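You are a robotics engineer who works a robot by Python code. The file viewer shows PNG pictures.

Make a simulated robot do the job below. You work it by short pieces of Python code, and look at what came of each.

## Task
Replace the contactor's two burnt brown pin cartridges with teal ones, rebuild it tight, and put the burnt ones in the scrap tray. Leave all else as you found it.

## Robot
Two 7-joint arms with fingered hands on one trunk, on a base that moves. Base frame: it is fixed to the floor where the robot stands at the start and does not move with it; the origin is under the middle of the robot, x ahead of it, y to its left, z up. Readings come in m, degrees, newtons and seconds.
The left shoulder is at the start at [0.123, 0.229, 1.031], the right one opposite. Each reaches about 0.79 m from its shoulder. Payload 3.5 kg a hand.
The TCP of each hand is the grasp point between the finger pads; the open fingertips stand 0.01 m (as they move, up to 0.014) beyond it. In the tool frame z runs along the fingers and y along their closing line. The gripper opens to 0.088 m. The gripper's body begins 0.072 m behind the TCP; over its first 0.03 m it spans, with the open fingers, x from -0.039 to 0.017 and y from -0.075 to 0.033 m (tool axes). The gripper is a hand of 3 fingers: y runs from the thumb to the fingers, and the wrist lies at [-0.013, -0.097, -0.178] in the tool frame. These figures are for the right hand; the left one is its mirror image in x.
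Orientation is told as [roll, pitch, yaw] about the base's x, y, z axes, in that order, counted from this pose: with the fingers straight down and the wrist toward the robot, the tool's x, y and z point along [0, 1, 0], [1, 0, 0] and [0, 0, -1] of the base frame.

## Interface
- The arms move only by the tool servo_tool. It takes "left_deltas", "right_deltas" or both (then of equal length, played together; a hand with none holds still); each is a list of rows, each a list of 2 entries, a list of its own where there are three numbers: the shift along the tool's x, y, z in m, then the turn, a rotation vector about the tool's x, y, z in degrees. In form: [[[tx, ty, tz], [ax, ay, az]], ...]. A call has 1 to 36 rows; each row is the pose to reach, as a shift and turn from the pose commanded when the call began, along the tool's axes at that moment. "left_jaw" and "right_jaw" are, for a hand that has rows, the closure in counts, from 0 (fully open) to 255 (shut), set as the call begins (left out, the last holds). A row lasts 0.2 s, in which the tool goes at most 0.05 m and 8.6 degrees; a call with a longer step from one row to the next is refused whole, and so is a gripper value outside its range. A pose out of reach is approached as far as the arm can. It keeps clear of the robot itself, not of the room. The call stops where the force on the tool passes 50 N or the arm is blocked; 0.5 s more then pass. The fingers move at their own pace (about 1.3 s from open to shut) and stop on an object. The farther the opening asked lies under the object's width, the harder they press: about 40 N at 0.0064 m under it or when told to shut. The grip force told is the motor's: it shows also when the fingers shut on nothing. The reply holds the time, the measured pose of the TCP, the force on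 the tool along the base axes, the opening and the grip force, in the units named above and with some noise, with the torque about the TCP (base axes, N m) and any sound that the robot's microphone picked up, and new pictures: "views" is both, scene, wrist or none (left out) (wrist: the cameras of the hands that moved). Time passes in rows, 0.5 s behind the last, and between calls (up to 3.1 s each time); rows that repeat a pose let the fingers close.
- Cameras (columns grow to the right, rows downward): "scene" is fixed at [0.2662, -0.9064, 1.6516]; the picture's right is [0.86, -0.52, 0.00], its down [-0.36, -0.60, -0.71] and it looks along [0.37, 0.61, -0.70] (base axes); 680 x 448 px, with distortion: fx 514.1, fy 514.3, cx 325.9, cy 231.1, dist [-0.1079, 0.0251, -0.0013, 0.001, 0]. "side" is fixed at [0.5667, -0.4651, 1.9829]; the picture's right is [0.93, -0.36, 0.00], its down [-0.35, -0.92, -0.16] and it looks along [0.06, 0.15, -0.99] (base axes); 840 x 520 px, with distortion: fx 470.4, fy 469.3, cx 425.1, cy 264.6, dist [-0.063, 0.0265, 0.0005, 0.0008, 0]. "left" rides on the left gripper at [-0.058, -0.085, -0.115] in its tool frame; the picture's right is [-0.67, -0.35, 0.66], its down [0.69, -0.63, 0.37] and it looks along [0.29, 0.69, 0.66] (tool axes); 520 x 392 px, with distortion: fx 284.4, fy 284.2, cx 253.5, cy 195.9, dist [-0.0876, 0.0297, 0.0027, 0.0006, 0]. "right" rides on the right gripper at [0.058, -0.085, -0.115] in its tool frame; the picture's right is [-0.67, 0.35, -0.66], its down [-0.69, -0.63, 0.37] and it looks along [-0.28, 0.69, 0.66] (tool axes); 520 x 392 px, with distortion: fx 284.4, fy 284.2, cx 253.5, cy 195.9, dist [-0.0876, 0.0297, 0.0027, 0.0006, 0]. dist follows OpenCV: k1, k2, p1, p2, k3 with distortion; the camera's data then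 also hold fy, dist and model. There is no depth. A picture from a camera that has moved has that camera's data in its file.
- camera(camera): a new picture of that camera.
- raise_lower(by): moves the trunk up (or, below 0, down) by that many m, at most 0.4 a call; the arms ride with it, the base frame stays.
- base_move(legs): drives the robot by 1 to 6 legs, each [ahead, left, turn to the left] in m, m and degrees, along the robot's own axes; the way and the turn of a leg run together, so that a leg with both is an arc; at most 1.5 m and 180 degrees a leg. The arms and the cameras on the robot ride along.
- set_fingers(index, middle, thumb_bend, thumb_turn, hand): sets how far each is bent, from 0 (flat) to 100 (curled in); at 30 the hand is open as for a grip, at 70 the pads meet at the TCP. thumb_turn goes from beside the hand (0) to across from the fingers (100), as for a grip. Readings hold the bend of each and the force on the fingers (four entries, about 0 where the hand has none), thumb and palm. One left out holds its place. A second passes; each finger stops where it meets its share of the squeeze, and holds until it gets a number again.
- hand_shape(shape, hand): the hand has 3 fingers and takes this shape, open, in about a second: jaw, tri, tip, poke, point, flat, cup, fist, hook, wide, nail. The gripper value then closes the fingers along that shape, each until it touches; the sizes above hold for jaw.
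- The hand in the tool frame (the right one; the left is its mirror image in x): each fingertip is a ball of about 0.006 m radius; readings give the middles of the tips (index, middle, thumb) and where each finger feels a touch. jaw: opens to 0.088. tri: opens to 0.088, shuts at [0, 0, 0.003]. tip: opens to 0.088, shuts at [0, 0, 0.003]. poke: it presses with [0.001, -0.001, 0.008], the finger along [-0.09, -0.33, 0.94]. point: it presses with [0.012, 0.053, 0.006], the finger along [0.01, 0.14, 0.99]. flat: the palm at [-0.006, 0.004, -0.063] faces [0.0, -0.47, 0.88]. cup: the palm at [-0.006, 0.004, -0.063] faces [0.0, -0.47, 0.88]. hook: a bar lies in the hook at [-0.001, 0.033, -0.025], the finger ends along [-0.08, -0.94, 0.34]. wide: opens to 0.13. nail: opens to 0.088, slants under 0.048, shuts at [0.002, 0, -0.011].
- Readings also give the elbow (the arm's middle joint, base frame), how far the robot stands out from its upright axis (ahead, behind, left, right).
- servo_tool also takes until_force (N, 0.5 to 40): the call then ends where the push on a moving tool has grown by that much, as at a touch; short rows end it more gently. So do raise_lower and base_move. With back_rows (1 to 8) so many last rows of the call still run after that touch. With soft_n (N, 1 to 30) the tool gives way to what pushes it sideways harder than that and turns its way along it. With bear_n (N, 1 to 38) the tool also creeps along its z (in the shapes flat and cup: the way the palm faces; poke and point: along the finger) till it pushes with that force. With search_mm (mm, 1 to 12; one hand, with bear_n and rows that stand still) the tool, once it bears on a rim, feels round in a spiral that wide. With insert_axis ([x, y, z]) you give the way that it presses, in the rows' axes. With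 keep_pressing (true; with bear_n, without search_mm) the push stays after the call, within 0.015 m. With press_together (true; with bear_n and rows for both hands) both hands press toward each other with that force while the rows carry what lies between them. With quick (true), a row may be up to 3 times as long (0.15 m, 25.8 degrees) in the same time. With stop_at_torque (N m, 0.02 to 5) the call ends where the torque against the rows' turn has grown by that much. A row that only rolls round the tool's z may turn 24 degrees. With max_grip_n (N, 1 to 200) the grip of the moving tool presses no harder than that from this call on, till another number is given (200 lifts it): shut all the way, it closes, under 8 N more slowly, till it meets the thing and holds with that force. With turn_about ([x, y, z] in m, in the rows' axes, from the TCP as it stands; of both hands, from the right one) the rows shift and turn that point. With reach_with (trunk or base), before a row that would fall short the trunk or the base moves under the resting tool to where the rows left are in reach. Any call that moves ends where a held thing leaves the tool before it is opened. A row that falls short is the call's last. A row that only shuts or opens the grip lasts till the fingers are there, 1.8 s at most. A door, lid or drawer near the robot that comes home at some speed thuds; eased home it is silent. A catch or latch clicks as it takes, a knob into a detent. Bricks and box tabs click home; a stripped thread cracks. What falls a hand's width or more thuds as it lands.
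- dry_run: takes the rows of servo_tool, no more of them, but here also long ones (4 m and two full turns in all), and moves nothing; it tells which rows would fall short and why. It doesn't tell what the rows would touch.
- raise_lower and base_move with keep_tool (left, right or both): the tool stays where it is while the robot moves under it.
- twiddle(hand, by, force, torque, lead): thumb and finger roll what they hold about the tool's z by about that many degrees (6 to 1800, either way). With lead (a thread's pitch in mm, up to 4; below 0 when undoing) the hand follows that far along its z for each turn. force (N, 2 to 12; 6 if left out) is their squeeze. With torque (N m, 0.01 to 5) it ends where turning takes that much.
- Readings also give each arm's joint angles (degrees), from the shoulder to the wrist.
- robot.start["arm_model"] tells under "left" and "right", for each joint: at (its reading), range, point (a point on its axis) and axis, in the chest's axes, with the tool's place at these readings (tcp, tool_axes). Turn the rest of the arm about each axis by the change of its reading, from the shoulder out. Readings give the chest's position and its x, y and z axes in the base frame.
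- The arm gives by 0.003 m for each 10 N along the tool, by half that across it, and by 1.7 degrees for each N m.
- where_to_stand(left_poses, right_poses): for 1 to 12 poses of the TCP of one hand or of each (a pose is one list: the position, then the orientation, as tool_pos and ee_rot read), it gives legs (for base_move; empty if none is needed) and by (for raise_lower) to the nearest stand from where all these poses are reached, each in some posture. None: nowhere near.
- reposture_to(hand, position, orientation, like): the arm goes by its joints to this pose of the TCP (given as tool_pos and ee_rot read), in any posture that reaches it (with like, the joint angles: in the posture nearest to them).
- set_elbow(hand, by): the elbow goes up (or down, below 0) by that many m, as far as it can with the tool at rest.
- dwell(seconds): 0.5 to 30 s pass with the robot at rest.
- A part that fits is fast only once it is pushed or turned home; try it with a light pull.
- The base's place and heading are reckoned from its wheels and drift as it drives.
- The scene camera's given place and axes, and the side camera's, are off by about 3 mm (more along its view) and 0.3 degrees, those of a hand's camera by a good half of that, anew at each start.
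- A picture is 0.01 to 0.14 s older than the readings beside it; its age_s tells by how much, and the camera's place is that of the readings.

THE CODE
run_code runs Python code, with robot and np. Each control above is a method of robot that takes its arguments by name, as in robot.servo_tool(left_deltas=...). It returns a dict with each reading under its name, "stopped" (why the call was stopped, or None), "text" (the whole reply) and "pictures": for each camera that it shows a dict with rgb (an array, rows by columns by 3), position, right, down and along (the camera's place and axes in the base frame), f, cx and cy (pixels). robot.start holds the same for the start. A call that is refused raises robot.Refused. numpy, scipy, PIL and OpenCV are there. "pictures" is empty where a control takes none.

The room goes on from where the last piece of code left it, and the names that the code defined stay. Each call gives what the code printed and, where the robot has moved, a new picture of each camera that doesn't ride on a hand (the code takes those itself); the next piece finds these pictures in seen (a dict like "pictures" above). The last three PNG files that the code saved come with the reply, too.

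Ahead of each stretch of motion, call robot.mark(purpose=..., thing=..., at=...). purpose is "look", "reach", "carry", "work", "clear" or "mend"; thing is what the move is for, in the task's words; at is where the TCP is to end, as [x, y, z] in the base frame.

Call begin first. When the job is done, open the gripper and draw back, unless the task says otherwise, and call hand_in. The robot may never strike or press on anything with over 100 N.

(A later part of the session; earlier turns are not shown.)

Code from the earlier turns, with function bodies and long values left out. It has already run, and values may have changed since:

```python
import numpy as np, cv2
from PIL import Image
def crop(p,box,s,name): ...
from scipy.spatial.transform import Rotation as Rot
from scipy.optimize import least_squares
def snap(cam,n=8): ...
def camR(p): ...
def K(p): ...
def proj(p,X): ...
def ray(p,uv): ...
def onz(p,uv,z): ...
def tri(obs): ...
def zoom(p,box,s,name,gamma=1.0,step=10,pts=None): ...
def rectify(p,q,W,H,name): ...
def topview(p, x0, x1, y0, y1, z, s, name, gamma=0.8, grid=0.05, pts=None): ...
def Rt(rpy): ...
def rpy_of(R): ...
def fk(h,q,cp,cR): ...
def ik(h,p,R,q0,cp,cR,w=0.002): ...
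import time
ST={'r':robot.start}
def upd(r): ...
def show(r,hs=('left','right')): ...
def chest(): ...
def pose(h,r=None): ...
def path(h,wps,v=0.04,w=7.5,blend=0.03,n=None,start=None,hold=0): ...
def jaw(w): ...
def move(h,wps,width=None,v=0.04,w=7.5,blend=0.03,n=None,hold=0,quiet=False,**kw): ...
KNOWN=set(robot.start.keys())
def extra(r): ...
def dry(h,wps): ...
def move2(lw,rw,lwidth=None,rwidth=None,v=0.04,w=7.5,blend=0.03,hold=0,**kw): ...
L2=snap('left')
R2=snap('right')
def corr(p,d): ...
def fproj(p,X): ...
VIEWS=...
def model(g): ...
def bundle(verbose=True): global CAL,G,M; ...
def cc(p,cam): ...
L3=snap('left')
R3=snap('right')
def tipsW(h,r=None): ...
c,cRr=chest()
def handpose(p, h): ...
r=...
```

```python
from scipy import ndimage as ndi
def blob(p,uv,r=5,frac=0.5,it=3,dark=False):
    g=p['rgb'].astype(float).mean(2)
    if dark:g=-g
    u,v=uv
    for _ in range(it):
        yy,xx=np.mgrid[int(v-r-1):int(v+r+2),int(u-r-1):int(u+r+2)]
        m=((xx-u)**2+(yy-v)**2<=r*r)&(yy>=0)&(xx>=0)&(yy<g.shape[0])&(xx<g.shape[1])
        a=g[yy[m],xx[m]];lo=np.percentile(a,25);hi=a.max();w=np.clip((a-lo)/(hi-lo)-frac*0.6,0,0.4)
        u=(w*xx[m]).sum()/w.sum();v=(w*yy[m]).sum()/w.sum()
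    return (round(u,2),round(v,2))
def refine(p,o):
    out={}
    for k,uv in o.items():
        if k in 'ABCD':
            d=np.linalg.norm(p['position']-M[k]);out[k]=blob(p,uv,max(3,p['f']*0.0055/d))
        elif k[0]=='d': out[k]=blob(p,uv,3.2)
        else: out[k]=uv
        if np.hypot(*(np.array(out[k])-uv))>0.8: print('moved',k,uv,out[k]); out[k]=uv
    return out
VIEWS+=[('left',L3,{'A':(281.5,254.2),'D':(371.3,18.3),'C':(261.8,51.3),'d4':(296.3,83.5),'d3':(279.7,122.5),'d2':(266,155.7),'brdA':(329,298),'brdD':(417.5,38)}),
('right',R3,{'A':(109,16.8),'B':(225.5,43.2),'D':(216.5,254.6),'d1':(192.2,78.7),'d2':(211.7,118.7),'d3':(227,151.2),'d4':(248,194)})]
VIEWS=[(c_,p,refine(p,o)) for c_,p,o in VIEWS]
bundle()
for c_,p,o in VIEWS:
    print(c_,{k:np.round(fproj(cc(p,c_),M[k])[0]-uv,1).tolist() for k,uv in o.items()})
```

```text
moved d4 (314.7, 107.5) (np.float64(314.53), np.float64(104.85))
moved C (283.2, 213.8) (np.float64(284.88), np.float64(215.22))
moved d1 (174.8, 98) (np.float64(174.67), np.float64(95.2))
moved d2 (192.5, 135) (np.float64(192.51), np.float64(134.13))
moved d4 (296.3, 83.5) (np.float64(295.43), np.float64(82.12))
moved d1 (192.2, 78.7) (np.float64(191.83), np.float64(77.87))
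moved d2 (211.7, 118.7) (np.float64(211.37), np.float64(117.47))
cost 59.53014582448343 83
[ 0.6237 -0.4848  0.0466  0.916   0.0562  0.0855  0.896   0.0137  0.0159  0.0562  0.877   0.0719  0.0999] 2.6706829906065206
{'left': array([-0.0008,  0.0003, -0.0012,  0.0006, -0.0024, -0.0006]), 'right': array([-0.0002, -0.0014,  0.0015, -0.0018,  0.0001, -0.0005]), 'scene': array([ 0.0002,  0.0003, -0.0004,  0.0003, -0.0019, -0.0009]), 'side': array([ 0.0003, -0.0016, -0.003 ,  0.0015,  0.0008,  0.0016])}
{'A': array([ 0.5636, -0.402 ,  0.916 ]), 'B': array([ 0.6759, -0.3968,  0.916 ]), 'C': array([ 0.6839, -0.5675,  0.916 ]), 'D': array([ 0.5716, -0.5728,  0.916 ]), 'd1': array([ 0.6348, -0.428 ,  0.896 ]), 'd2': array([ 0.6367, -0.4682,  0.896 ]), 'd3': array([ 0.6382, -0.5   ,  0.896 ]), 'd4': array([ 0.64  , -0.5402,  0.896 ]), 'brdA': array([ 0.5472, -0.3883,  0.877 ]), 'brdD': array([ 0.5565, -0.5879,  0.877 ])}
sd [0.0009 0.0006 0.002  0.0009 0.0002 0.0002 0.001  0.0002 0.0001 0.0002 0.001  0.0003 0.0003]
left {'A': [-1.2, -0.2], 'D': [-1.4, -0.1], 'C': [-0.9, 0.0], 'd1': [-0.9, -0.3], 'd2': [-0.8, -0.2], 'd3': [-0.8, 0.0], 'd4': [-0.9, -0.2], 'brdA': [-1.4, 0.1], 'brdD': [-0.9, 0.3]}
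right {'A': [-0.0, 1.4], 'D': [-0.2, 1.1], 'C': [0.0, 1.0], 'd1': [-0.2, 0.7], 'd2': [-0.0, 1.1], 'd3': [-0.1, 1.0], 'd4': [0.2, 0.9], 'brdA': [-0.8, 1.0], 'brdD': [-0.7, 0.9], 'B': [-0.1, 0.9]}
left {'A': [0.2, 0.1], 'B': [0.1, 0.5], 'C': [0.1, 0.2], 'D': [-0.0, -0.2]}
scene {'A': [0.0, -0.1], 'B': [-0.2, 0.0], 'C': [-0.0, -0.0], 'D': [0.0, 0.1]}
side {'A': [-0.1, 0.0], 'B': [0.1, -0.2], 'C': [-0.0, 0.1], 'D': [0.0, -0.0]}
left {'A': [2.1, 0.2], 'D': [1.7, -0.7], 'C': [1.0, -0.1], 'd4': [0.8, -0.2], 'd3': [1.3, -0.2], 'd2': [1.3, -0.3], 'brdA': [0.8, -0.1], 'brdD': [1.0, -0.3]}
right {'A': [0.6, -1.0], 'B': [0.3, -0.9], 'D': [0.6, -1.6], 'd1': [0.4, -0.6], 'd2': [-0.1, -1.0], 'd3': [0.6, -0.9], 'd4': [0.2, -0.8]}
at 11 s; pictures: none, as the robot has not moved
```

```python
robot.mark(purpose='mend',thing='right arm posture, for the front right thumb nut',at=[0.5716,-0.5728,0.97])
r=move('right',[([0.565,-0.60,0.975],[0,0,28]),([0.535,-0.70,0.99],[0,0,25])])
try:
    r=upd(robot.reposture_to(hand='right',position=[0.5716,-0.5728,0.97],orientation=[0,0,30],like=[74,69,-53,117,91,-77,59]));show(r);extra(r)
except robot.Refused as e: print(e)
```

```text
t 12.9 stopped: None
  right [0.5334, -0.6994, 0.9919] [0.0, 0.0, 25.2] F [-0.5, -0.3, -0.4] T [-0.01, 0.0, -0.02] w 0.0419 g 0.0 q [-46.4, 123.5, 54.2, 116.5, 106.9, -42.8, 33.6]
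   >> right joints allow a turn about the tool's z of: [90.0, -50.0]
t 16.1 stopped: None
  left [0.5621, -0.4022, 0.9313] [-0.2, 0.0, -29.9] F [0.3, -0.3, 0.2] T [0.03, 0.0, 0.0] w 0.0409 g 0.0 q [99.9, 49.2, -86.4, 112.9, 77.2, -68.0, 87.2]
  right [0.5726, -0.5729, 0.9702] [0.1, 0.1, 30.0] F [0.8, -0.1, 1.3] T [0.01, 0.01, 0.0] w 0.0419 g 0.1 q [74.0, 69.1, -53.4, 118.3, 91.1, -77.5, 60.0]
at 16 s; pictures: scene, side
```

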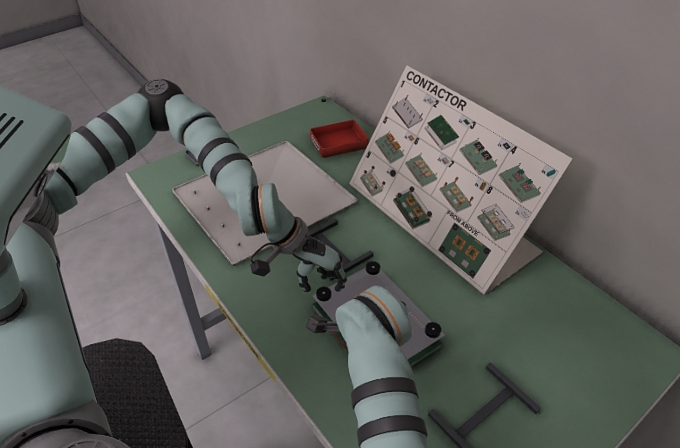

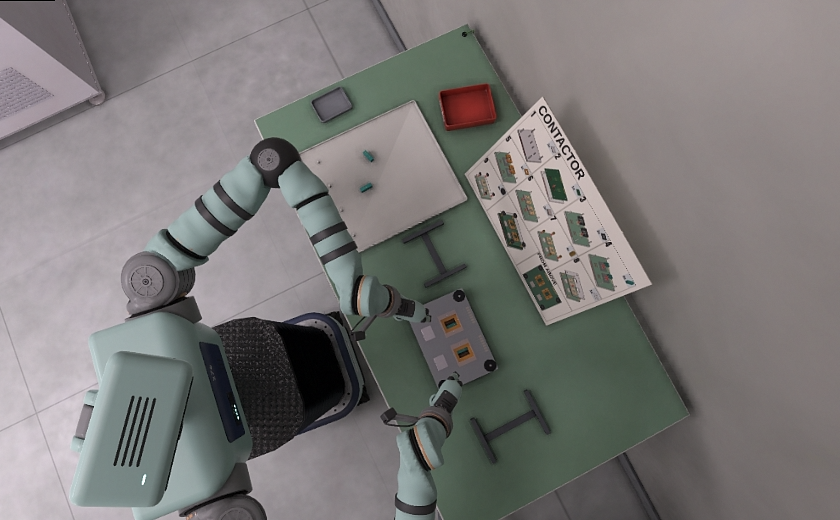

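```python
import re,json
def cmdtips(h,n=8):
    p,R=pose(h);acc=[]
    for i in range(n):
        d=np.ones(3)*0.001*(i/n-0.5+0.5/n)
        t=robot.dry_run(**{h+'_deltas':[[(R.T@d).tolist(),[0,0,0]]]})['text']
        acc.append(np.array(json.loads(t[t.index('[['):t.index(']]')+2]))-d)
    return np.mean(acc,0)
t0=time.time()
for h in('left','right'):
    T=cmdtips(h);print(h,T-np.array(ST['r'][h+'_fingertips'])@pose(h)[1].T,pose(h)[0])
print(time.time()-t0)
L4=snap('left',4);R4=snap('right',4)
MOUNT={'left':np.array([-0.058,-0.085,-0.115]),'right':np.array([0.058,-0.085,-0.115])}
for h,p in(('left',L4),('right',R4)):
    pp,RR=pose(h);print(RR.T@(p['position']-pp))
zoom(L4,(200,0,480,330),3,'a.png',0.7,step=20,pts=proj(cc(L4,'left'),list(M.values())));zoom(R4,(30,0,310,330),3,'b.png',0.7,step=20,pts=proj(cc(R4,'right'),list(M.values())))
```

```text
left [[ 0.5626 -0.4007  0.9317]
 [ 0.5626 -0.4008  0.9322]
 [ 0.5623 -0.4013  0.9316]] [ 0.5621 -0.4022  0.9313]
right [[ 0.5717 -0.5736  0.9702]
 [ 0.5715 -0.5724  0.97  ]
 [ 0.5716 -0.5732  0.9701]] [ 0.5726 -0.5729  0.9702]
1.9739890098571777
[-0.0574 -0.0851 -0.1145]
[ 0.0583 -0.0876 -0.1162]
at 16 s; pictures: scene, side, a.png, b.png
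```

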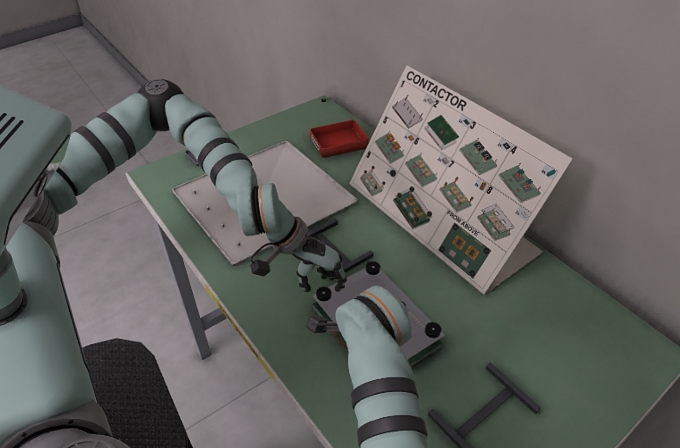

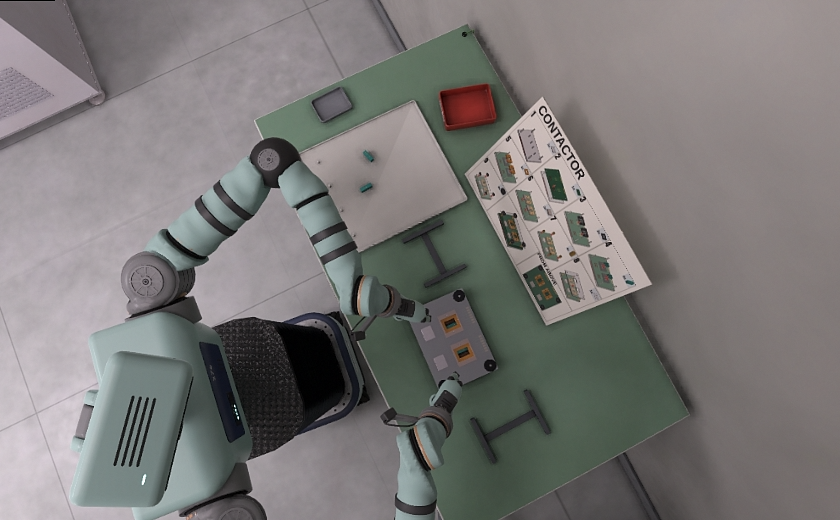

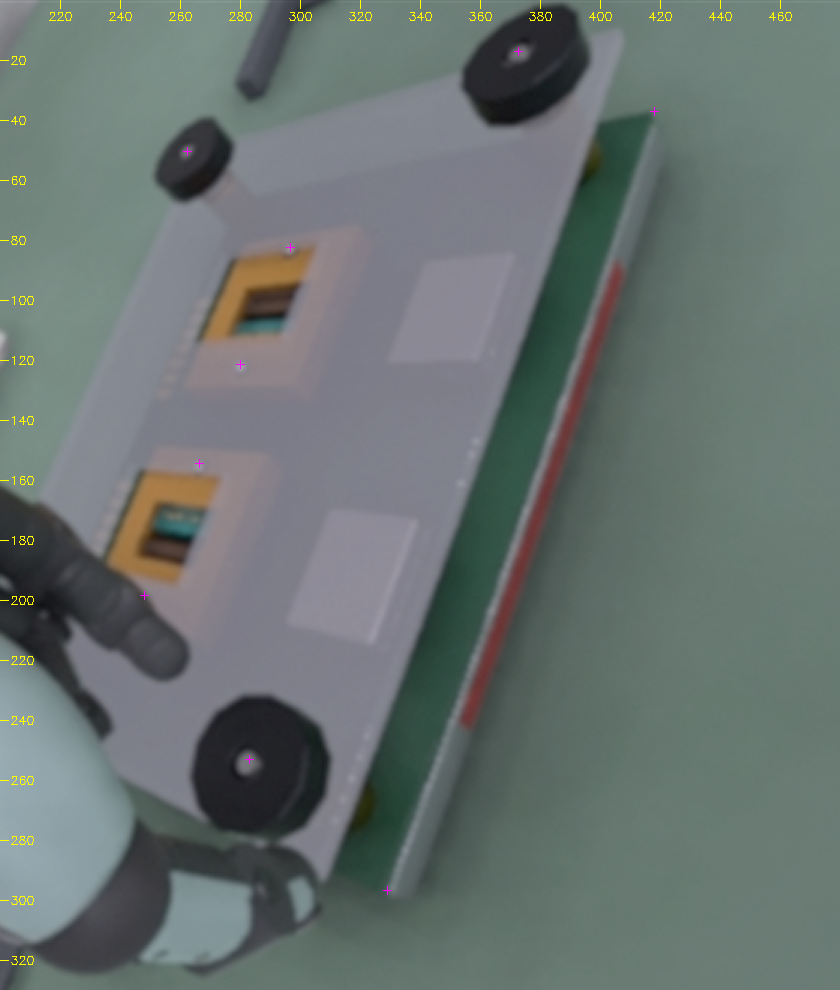

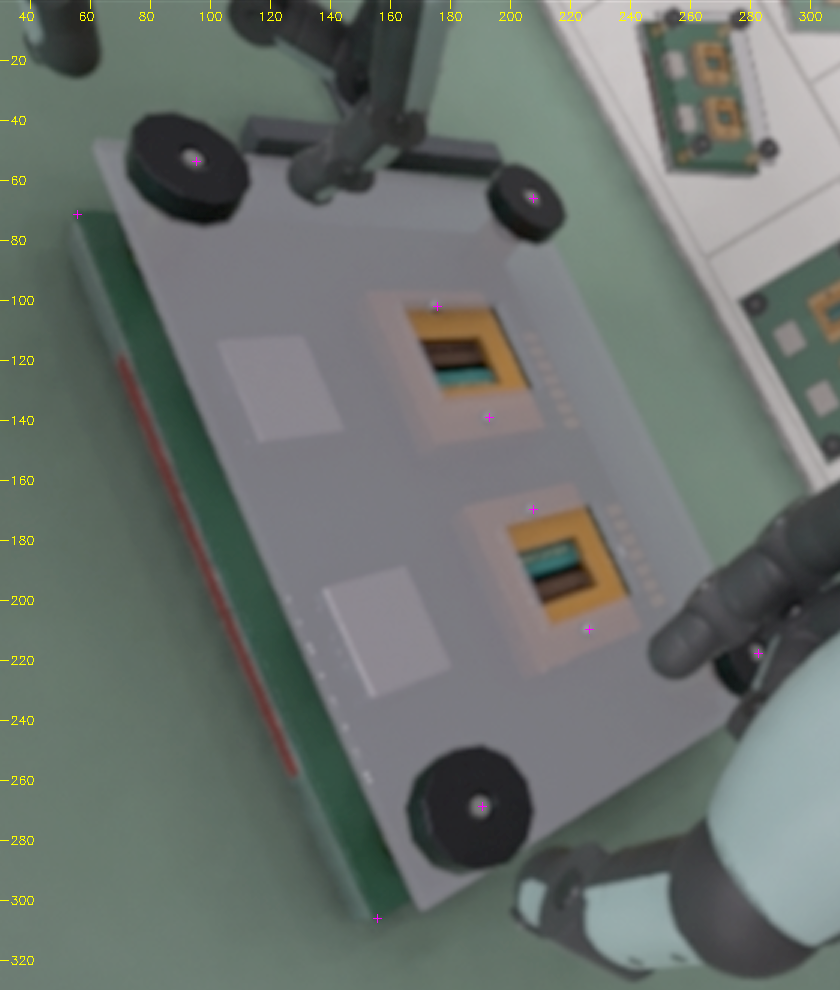

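```python
CMD={}
def sync(h,keepR=True):
    p,R=pose(h)
    if keepR and h in CMD and np.degrees(Rot.from_matrix(CMD[h][1].T@R).magnitude())<0.8: R=CMD[h][1]
    T=cmdtips(h,5)-np.array(ST['r'][h+'_fingertips'])@R.T
    CMD[h]=(T.mean(0),R);return CMD[h][0]
def _end(h,rows):
    p0,R0_=CMD[h];return p0+R0_@np.array(rows[-1][0]),R0_@Rot.from_rotvec(np.radians(rows[-1][1])).as_matrix()
def _after(r,hs,rows,kw):
    odd=r.get('stopped') or 'out of reach' in r['text'] or any(k in kw for k in('bear_n','soft_n','search_mm','until_force','stop_at_torque'))
    for h in hs:
        CMD[h]=_end(h,rows[h])
        if odd: sync(h)
def go(l=None,r=None,lw=None,rw=None,v=0.04,w=7.5,blend=0.03,n=None,hold=0,**kw):
    W={h:x for h,x in(('left',l),('right',r)) if x is not None}
    n=n or max(len(path(h,x,v,w,blend,start=CMD[h])) for h,x in W.items())
    rows={h:path(h,x,v,w,blend,n,start=CMD[h],hold=hold) for h,x in W.items()}
    a={h+'_deltas':rows[h] for h in W}
    if lw is not None:a['left_jaw']=jaw(lw)
    if rw is not None:a['right_jaw']=jaw(rw)
    res=upd(robot.servo_tool(**a,**kw));_after(res,W,rows,kw);show(res,W);extra(res)
    print('   cmd',{h:CMD[h][0] for h in W});return res
def still(h,width=None,n=1,**kw):
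    rows={h:[[[0,0,0],[0,0,0]]]*n};a={h+'_deltas':rows[h]}
    if width is not None:a[h+'_jaw']=jaw(width)
    res=upd(robot.servo_tool(**a,**kw));_after(res,[h],rows,kw);show(res,[h]);extra(res);return res
def extra(r):
    for l in r['text'].split('\n'):
        if l.split(':')[0] not in KNOWN and 'joints allow' not in l: print('   >>',l)
def fing(h,r=None):
    r=r or ST['r'];print('  ',h,'tips',r[h+'_fingertips'],'ff',r[h+'_finger forces'],'bend',r[h+'_bend'])
CMD['right']=(np.array([0.5716,-0.5728,0.97]),Rt([0,0,30]))
CMD['left']=(np.array([0.5625,-0.401,0.9318]),Rt([-0.1,0.1,-30]))
robot.mark(purpose='reach',thing='front thumb nuts',at=[0.5636,-0.402,0.915])
r=go(l=[([*M['A'][:2],0.915],[0,0,-30])],r=[([*M['D'][:2],0.915],[0,0,30])],v=0.015)
fing('left');fing('right')
L5=snap('left',4);R5=snap('right',4)
zoom(L5,(200,0,480,330),3,'a.png',0.7,step=20,pts=proj(cc(L5,'left'),list(M.values())));zoom(R5,(30,0,310,330),3,'b.png',0.7,step=20,pts=proj(cc(R5,'right'),list(M.values())))
```

```text
t 17.8 stopped: None
  left [0.564, -0.4013, 0.9141] [0.2, -0.4, -30.2] F [-0.6, 0.2, -0.1] T [-0.03, 0.05, -0.02] w 0.0409 g 0.0 q [97.8, 48.4, -87.0, 112.4, 73.9, -67.3, 87.4]
  right [0.5731, -0.5724, 0.915] [0.1, 0.1, 30.0] F [-0.6, -0.3, -0.5] T [0.01, 0.03, 0.05] w 0.0419 g 0.1 q [67.2, 66.4, -55.2, 117.8, 81.2, -72.7, 59.3]
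   cmd {'left': array([ 0.5636, -0.402 ,  0.915 ]), 'right': array([ 0.5716, -0.5728,  0.915 ])}
   left tips [[-0.0003, 0.0273, 0.0032], [0.0067, -0.0028, -0.0382], [0.0006, -0.0276, 0.0023]] ff [0.0, 0.1, 0.0, 0.1, 0.0, 0.0] bend [51.0, 93.0, 53.0, 100.0]
   right tips [[0.0007, 0.0273, 0.0032], [-0.0083, -0.0032, -0.04], [0.0003, -0.0278, 0.0021]] ff [0.0, 0.0, 0.1, 0.1, 0.0, 0.0] bend [51.0, 93.0, 52.0, 100.0]
at 18 s; pictures: scene, side, a.png, b.png
```

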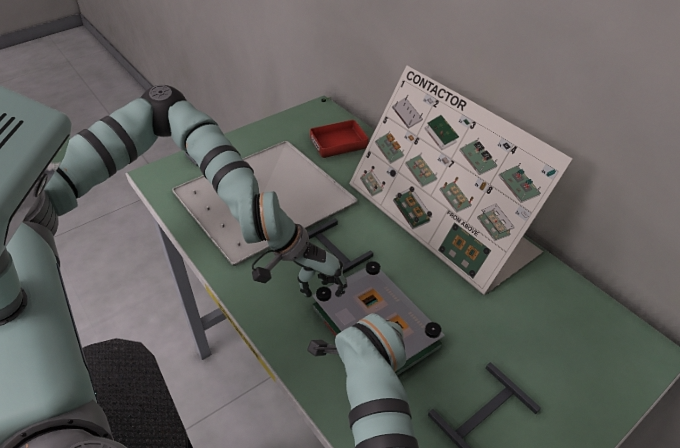

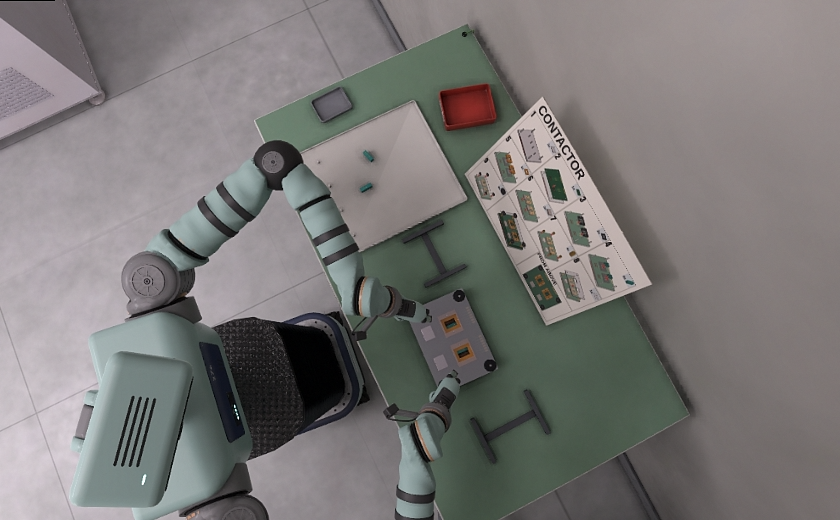

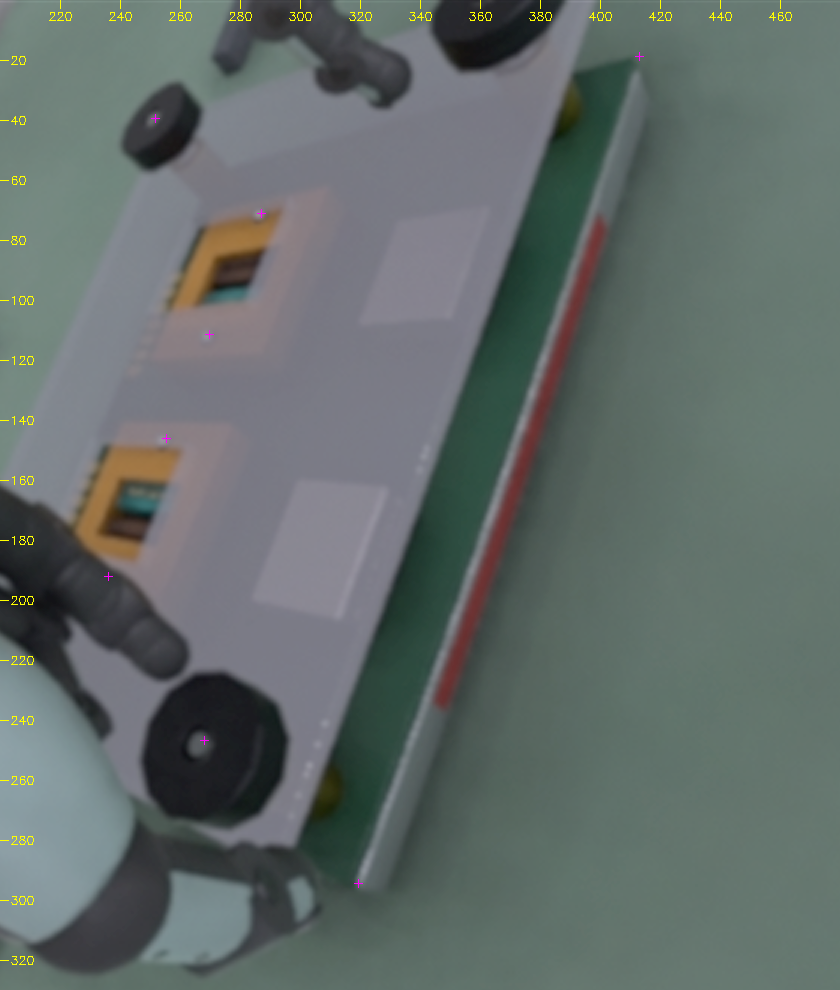

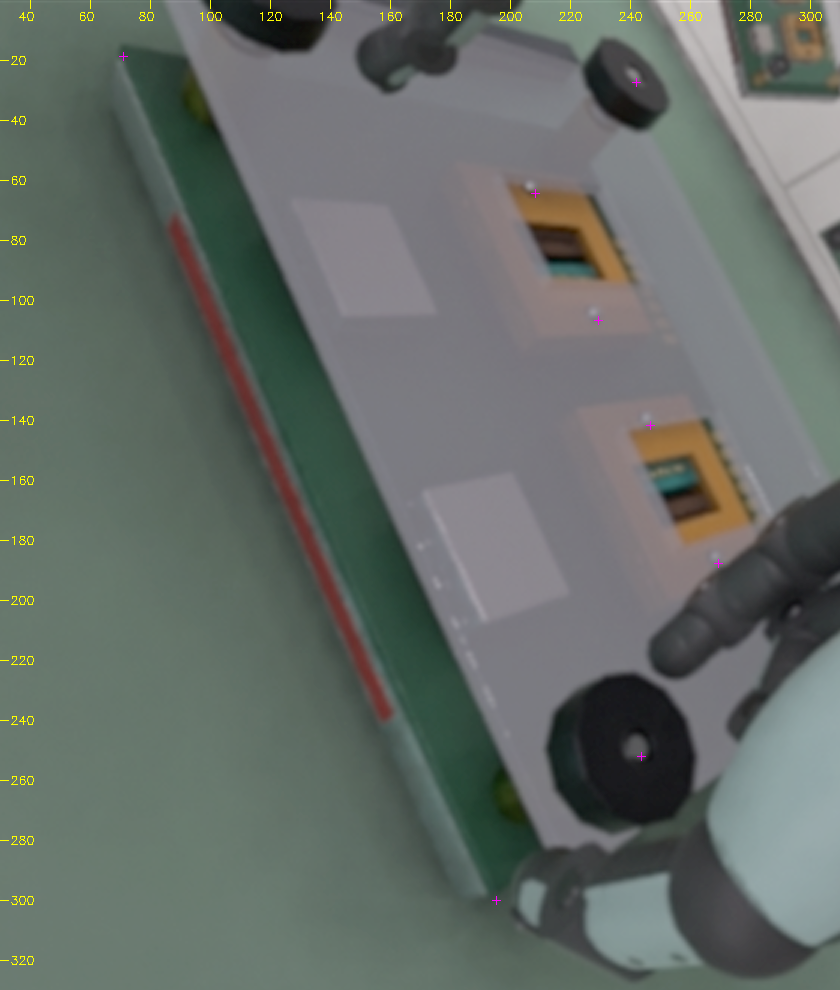

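```python
robot.mark(purpose='work',thing='front left thumb nut',at=[0.5636,-0.402,0.916])
r=still('right',0,max_grip_n=10);fing('right')
r=upd(robot.twiddle(hand='left',by=-360,force=10,lead=-1.0));show(r);extra(r);fing('left');fing('right')
L6=snap('left',4);R6=snap('right',4)
zoom(L6,(200,0,480,330),3,'a.png',0.7,step=20);zoom(R6,(30,0,310,330),3,'b.png',0.7,step=20)
```

```text
t 19.5 stopped: None
  right [0.5731, -0.5726, 0.9148] [0.2, 0.0, 29.9] F [0.3, 0.1, 0.3] T [-0.01, 0.02, -0.01] w 0.0242 g 9.8 q [67.1, 66.5, -55.2, 117.8, 81.1, -72.7, 59.4]
   >> left_mean force: [-0.07, -0.18, -0.03]
   >> right_mean force: [0.18, -0.09, 0.09]
   >> right_touch: [[0.0015, 0.0146, 0.0025], -, [0.0002, -0.0126, 0.0023]]
   right tips [[0.0, 0.0168, 0.0035], [-0.0071, -0.0028, -0.044], [0.0015, -0.0166, 0.0021]] ff [8.4, 0.1, 0.1, 0.0, 8.4, 0.0] bend [60.0, 97.0, 59.0, 100.0]
t 59.9 stopped: None
  left [0.5657, -0.4018, 0.9161] [-0.3, -0.2, -30.4] F [0.7, -0.3, -0.5] T [0.02, 0.01, -0.01] w 0.0304 g 0.0 q [95.9, 48.4, -84.4, 112.2, 74.4, -68.8, 86.3]
  right [0.5708, -0.5721, 0.9164] [0.1, 0.1, 30.0] F [0.5, 0.3, -0.2] T [0.0, 0.01, -0.01] w 0.017 g 9.9 q [67.3, 66.4, -55.2, 117.8, 81.4, -72.8, 59.4]
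   >> left_mean force: [-0.52, -0.14, -0.23]
   >> right_mean force: [0.24, 1.15, -0.22]
   >> right_touch: [[-0.0005, 0.0134, 0.0027], -, [0.0004, -0.0126, 0.0015]]
   >> fingers rolled: -360.0
   >> strokes: 4
   left tips [[0.0003, 0.0208, 0.0028], [0.0073, -0.0031, -0.0409], [0.0001, -0.0222, 0.0019]] ff [0.0, 0.1, 0.1, 0.0, 0.0, 0.0] bend [56.0, 94.0, 56.0, 100.0]
   right tips [[-0.0003, 0.0128, 0.0032], [-0.0066, -0.0018, -0.0503], [-0.0001, -0.0145, 0.002]] ff [9.0, 0.0, 0.0, 0.0, 8.5, 0.0] bend [64.0, 100.0, 63.0, 100.0]
at 60 s; pictures: scene, side, a.png, b.png
```

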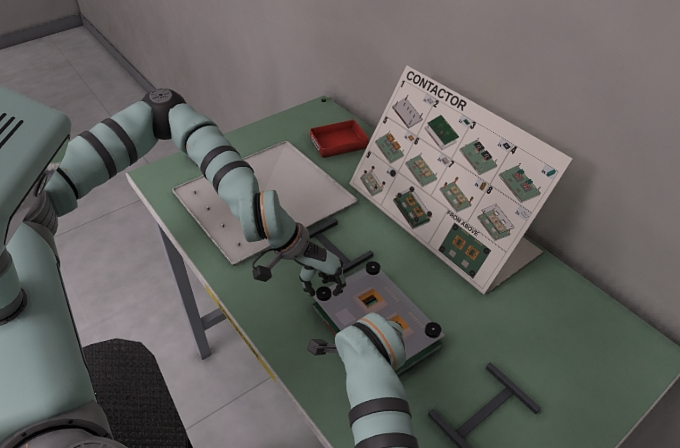

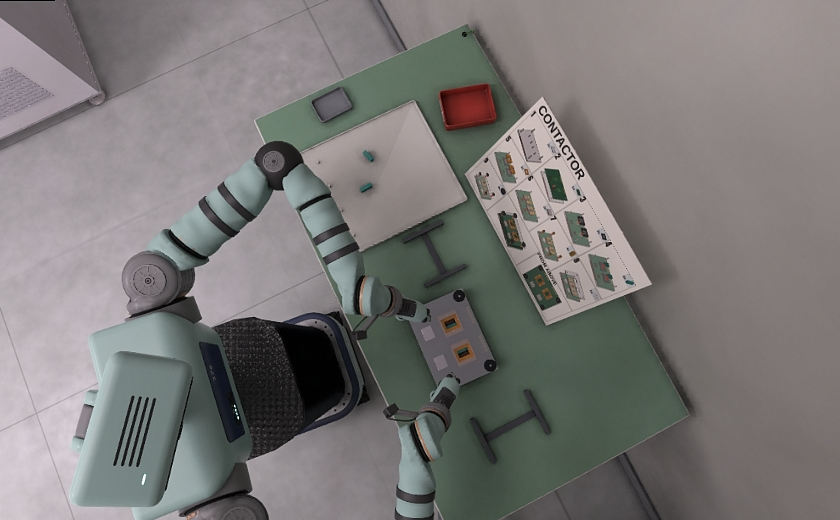

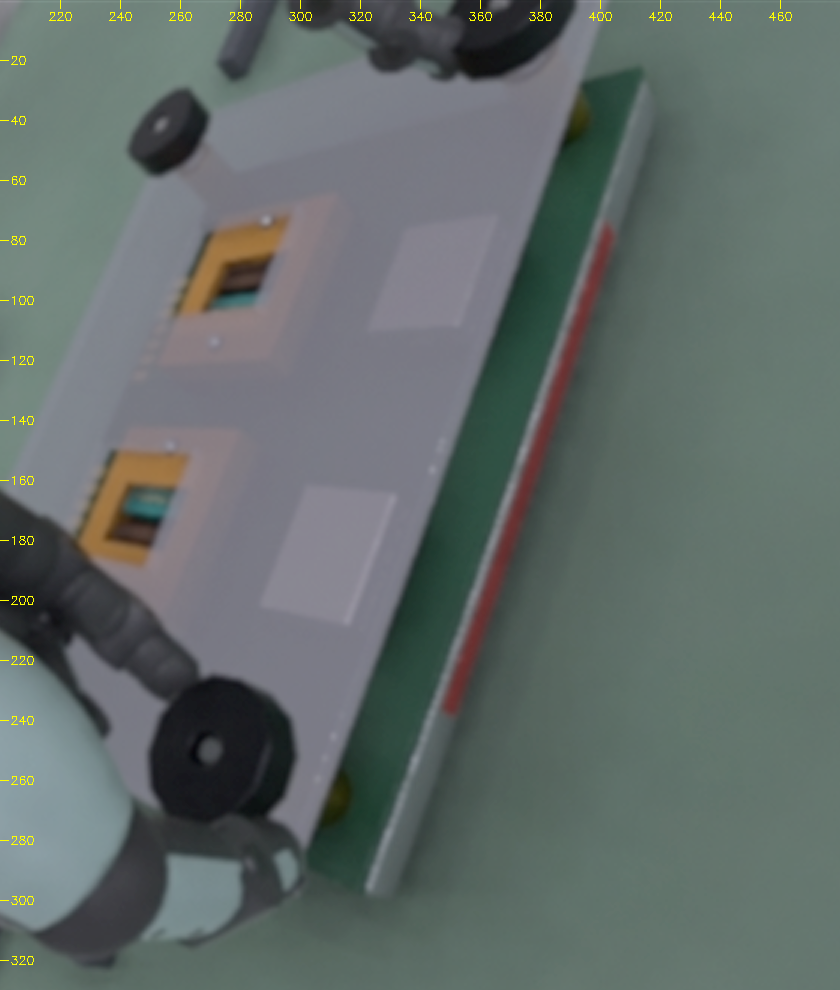

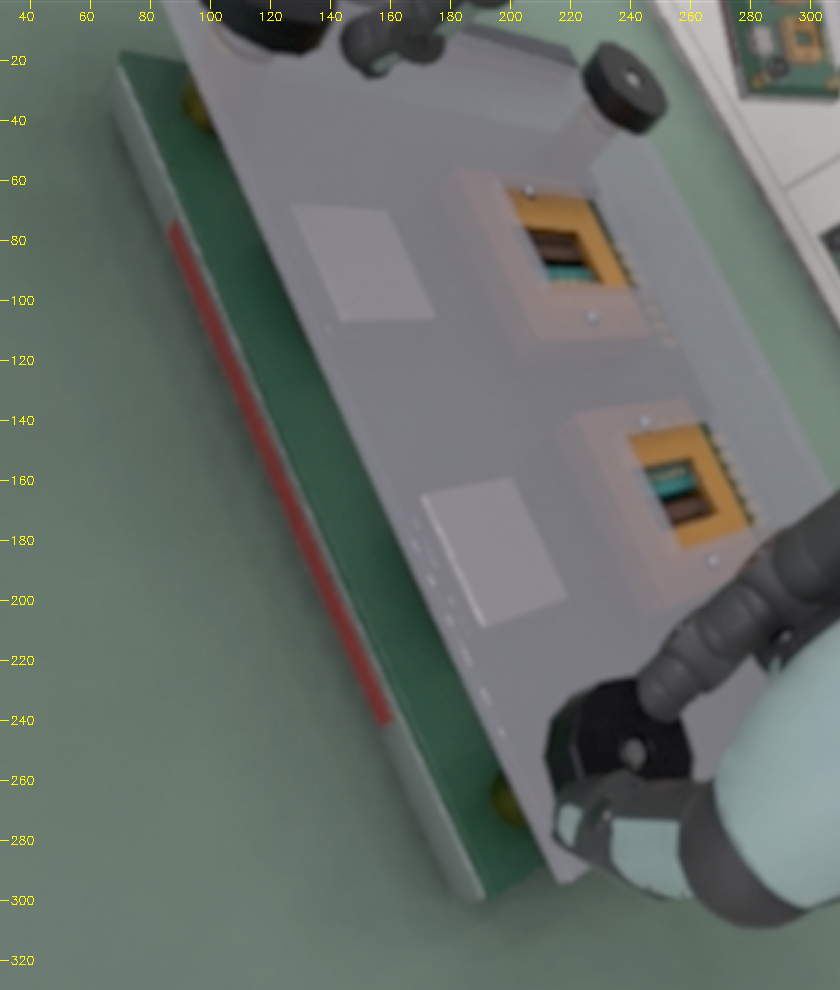

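```python
def side_by_side(items,name):
    ims=[]
    for it in items:
        zoom(*it[:3],'tmp_.png',*it[3:]);ims.append(np.array(Image.open('tmp_.png')))
    H=max(i.shape[0] for i in ims)
    Image.fromarray(np.hstack([np.pad(i,((0,H-i.shape[0]),(0,4),(0,0))) for i in ims])).save(name)
    import os;os.remove('tmp_.png')
side_by_side([(R5,(200,195,290,305),7,0.5),(R6,(200,195,290,305),7,0.5)],'a.png')
side_by_side([(L5,(225,195,315,305),7,0.5),(L6,(225,195,315,305),7,0.5)],'b.png')
side_by_side([(L6,(300,0,410,50),6,0.5),(R6,(85,0,195,50),6,0.5)],'c.png')
```

```text
at 60 s; pictures: a.png, b.png, c.png
```

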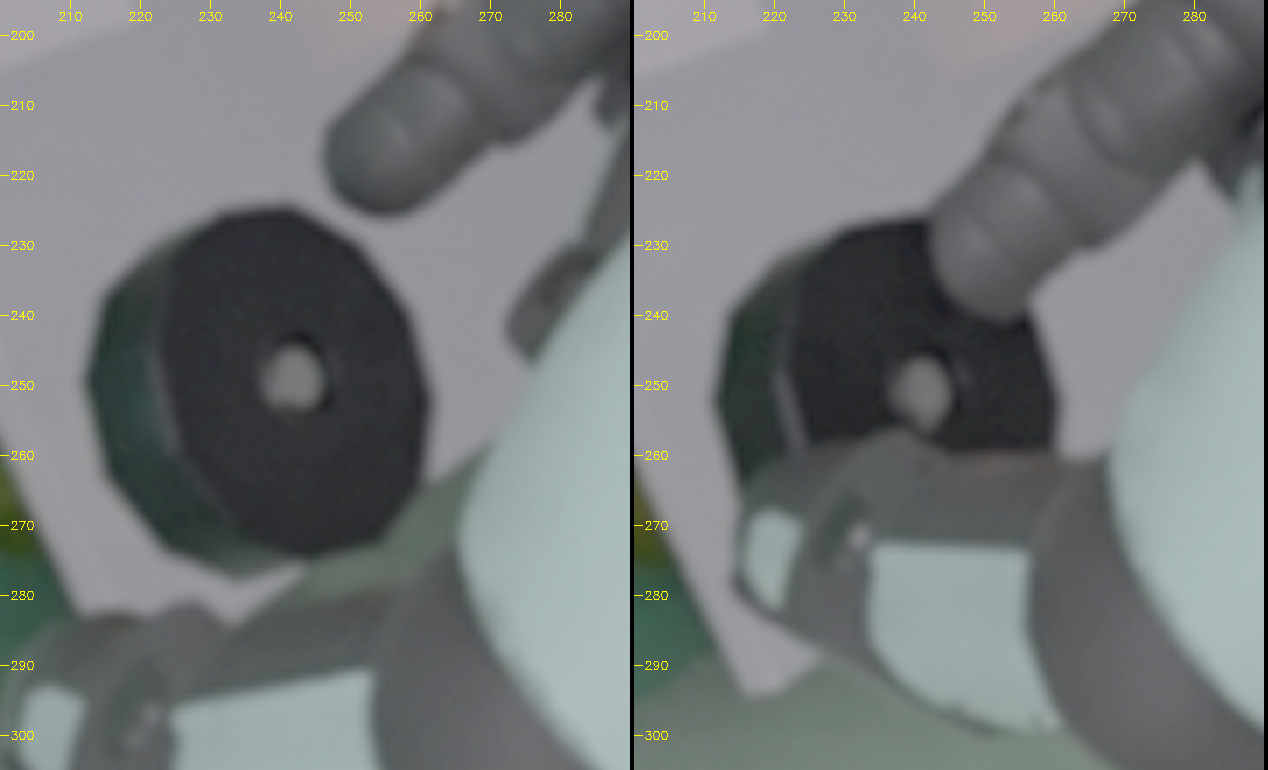

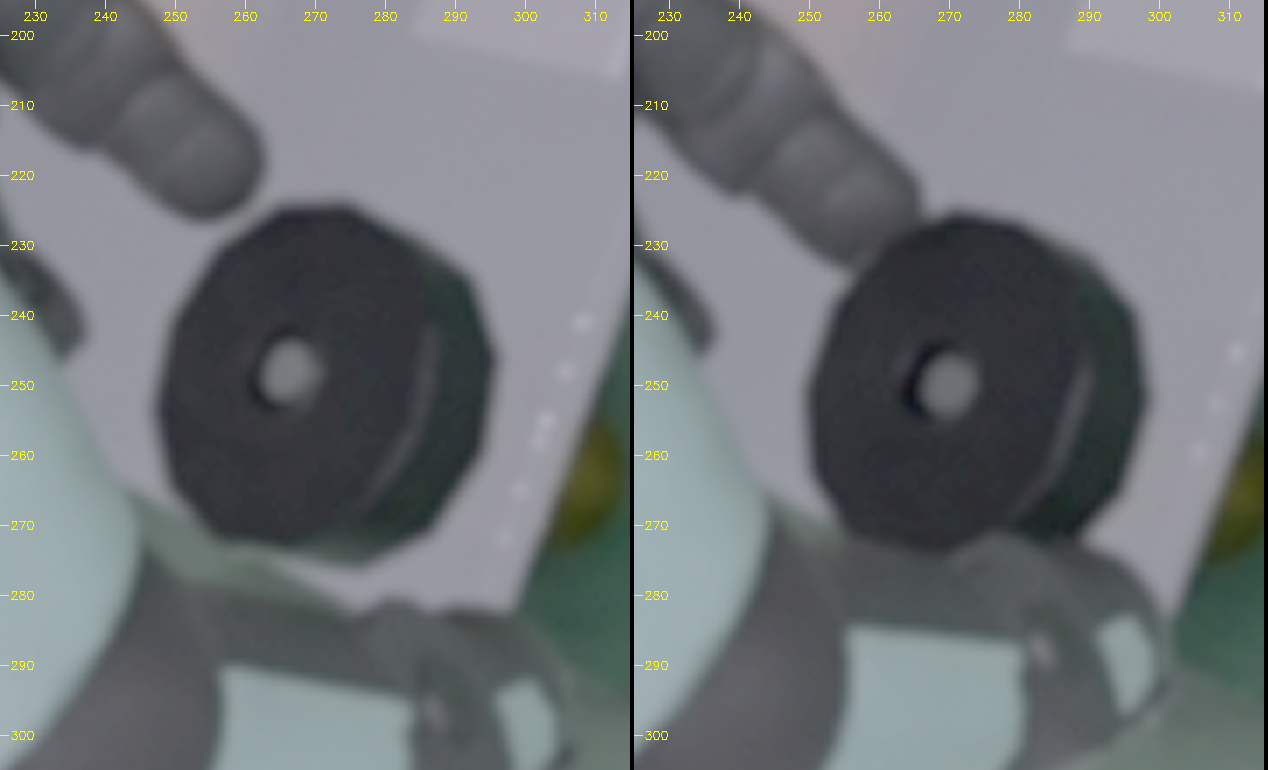

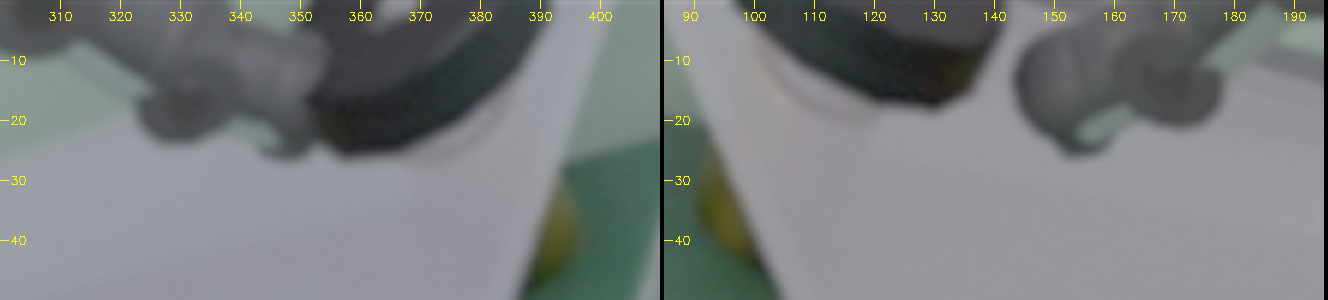

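```python
print(r['text'])
def pnp(p,cam,o,sig=0.3):
    ks=list(o);X=np.array([M[k] for k in ks]);U=np.array([o[k] for k in ks]);q0=cc(p,cam)
    s=least_squares(lambda d:np.r_[((fproj(corr(q0,d),X)-U)/sig).ravel(),d/np.repeat([0.0008,0.002],3)],np.zeros(6),x_scale=1e-3)
    q=corr(q0,s.x);print('pnp',s.x,np.abs(fproj(q,X)-U).max().round(2));return q
def edgepts(p,uv,rmin,rmax,angs,thr=None):
    g=p['rgb'].astype(float).mean(2);out=[]
    for a in np.radians(angs):
        rr=np.arange(rmin,rmax,0.1);xs=uv[0]+rr*np.cos(a);ys=uv[1]+rr*np.sin(a)
        v=ndi.map_coordinates(g,[ys,xs],order=1);d=ndi.gaussian_filter1d(v,6,order=1);i=d.argmax()
        out.append((xs[i],ys[i]))
    return np.array(out)
from scipy.spatial import ConvexHull
def nutpts(c,ang,r=0.014,h=0.009):
    a=ang+np.arange(12)*np.pi/6;P=np.stack([c[0]+r*np.cos(a),c[1]+r*np.sin(a),np.full(12,c[2])],1)
    return np.r_[P,P-[0,0,h]]
def hulld(uv,E):
    H=ConvexHull(uv).equations;return (E@H[:,:2].T+H[:,2]).max(1)
L5p=pnp(L5,'left',refine(L5,{'A':(266.2,248),'C':(251,39.7),'d4':(286.3,71.5),'d3':(268.7,112),'d2':(254.5,146.3),'brdD':(412,19.7)}))
L6p=pnp(L6,'left',refine(L6,{'C':(253.5,41.3),'d4':(288.5,73.3),'d3':(271.2,113.7),'d2':(256.7,148.5),'brdD':(414,22),'brdA':(322,297)}))
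for p,cen in((L5p,(271,250)),(L6p,(273.5,251))):
    E=edgepts(p,cen,16,30,np.r_[-100:45:6,165:215:6])
    best=min((least_squares(lambda x:hulld(fproj(p,nutpts([*M['A'][:2],x[0]],x[1],x[2],x[3])),E),[0.916,a0,0.014,0.009],x_scale=[1e-3,.1,1e-3,1e-3],loss='soft_l1',f_scale=0.3) for a0 in(0,.17,.35)),key=lambda s:s.cost)
    print(best.x,np.degrees(best.x[1])%30,best.cost,fproj(p,M['A']))
print(proj(cc(R6,'right'),tipsW('right')))
```

```text
t: 59.9
left_tool_pos: [0.5657, -0.4018, 0.9161]
left_ee_rot: [-0.3, -0.2, -30.4]
left_ft_force: [0.7, -0.3, -0.5]
left_mean force: [-0.52, -0.14, -0.23]
left_wrist_torque: [0.02, 0.01, -0.01]
left_gripper_width: 0.0304
left_grip_force: 0.0
left_shape: tip
left_bend: [56.0, 94.0, 56.0, 100.0]
left_finger forces: [0.0, 0.1, 0.1, 0.0, 0.0, 0.0]
left_fingertips: [[0.0003, 0.0208, 0.0028], [0.0073, -0.0031, -0.0409], [0.0001, -0.0222, 0.0019]]
left_joint angles: [95.9, 48.4, -84.4, 112.2, 74.4, -68.8, 86.3]
left_elbow: [0.4279, -0.0671, 1.1551]
right_tool_pos: [0.5708, -0.5721, 0.9164]
right_ee_rot: [0.1, 0.1, 30.0]
right_ft_force: [0.5, 0.3, -0.2]
right_mean force: [0.24, 1.15, -0.22]
right_wrist_torque: [0.0, 0.01, -0.01]
right_gripper_width: 0.017
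right_grip_force: 9.9
right_shape: tip
right_bend: [64.0, 100.0, 63.0, 100.0]
right_finger forces: [9.0, 0.0, 0.0, 0.0, 8.5, 0.0]
right_fingertips: [[-0.0003, 0.0128, 0.0032], [-0.0066, -0.0018, -0.0503], [-0.0001, -0.0145, 0.002]]
right_touch: [[-0.0005, 0.0134, 0.0027], -, [0.0004, -0.0126, 0.0015]]
right_joint angles: [67.3, 66.4, -55.2, 117.8, 81.4, -72.8, 59.4]
right_elbow: [0.3394, -0.8754, 1.0902]
trunk travel left (down, up): [-0.201, 0.254]
robot x, y, heading: [0.0597, -0.412, -0.4]
stands out: [0.552, 0.23, 0.413, 0.525]
chest position: [0.0851, -0.4136, 1.1235]
chest axes: [[0.9849, -0.0076, -0.1732], [0.0077, 1.0, 0.0004], [0.1732, -0.0017, 0.9849]]
fingers rolled: -360.0
strokes: 4
moved d4 (286.3, 71.5) (np.float64(285.95), np.float64(70.53))
pnp [ 0.0006 -0.0006  0.0003 -0.      0.0012 -0.0012] 0.26
pnp [0.0011 0.0002 0.0003 0.0002 0.0018 0.0022] 0.41
[0.9167 0.084  0.0136 0.0088] 4.815525641540369 0.25325446694122916 [[266.4075 247.9392]]
[0.9184 0.3868 0.0132 0.0097] 22.164839976608242 0.546175314784735 [[270.6258 249.4236]]
[[246.464  234.7199]
 [326.1533 234.3681]
 [227.7553 273.3148]]
at 60 s; pictures: none, as the robot has not moved
```

```python
r=still('right',0.034)
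t0=time.time()
r=upd(robot.twiddle(hand='left',by=-720,force=6,lead=-1.25));show(r);extra(r);fing('left');print(time.time()-t0)
L7=snap('left',4);R7=snap('right',4)
side_by_side([(L7,(220,20,420,320),3,0.5,20),(R7,(85,0,285,300),3,0.5,20)],'a.png')
```

```text
t 61.2 stopped: None
  right [0.5707, -0.5725, 0.9164] [0.1, 0.1, 30.0] F [-0.3, -0.4, 0.3] T [-0.01, 0.01, -0.03] w 0.0344 g 0.2 q [67.3, 66.5, -55.2, 117.8, 81.3, -72.8, 59.4]
   >> left_mean force: [0.07, 0.09, 0.23]
   >> right_mean force: [-0.2, 0.31, 0.12]
t 78.1 stopped: it has come off its thread and is still held
  left [0.5643, -0.4016, 0.9209] [-0.5, 0.2, 49.7] F [0.7, -0.5, -1.1] T [-0.02, -0.02, 0.01] w 0.0254 g 3.1 q [120.7, 23.8, -107.4, 92.9, 119.0, -102.9, 173.4]
  right [0.5716, -0.5741, 0.9149] [0.2, 0.0, 30.0] F [0.6, -1.1, 0.0] T [-0.02, -0.03, 0.01] w 0.0352 g 0.0 q [66.9, 66.1, -55.4, 117.5, 80.8, -72.5, 59.2]
   >> left_touch: [[-0.0003, 0.0126, 0.0044], -, [-0.0014, -0.0141, 0.0037]]
   >> fingers rolled: -200.0
   >> strokes: 2
   left tips [[0.0, 0.0179, 0.0027], [0.0066, -0.0037, -0.0447], [-0.0011, -0.0179, 0.002]] ff [1.6, 0.0, 0.1, 0.0, 2.0, 0.0] bend [59.0, 97.0, 58.0, 100.0]
62.84884214401245
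at 78 s; pictures: scene, side, a.png
```

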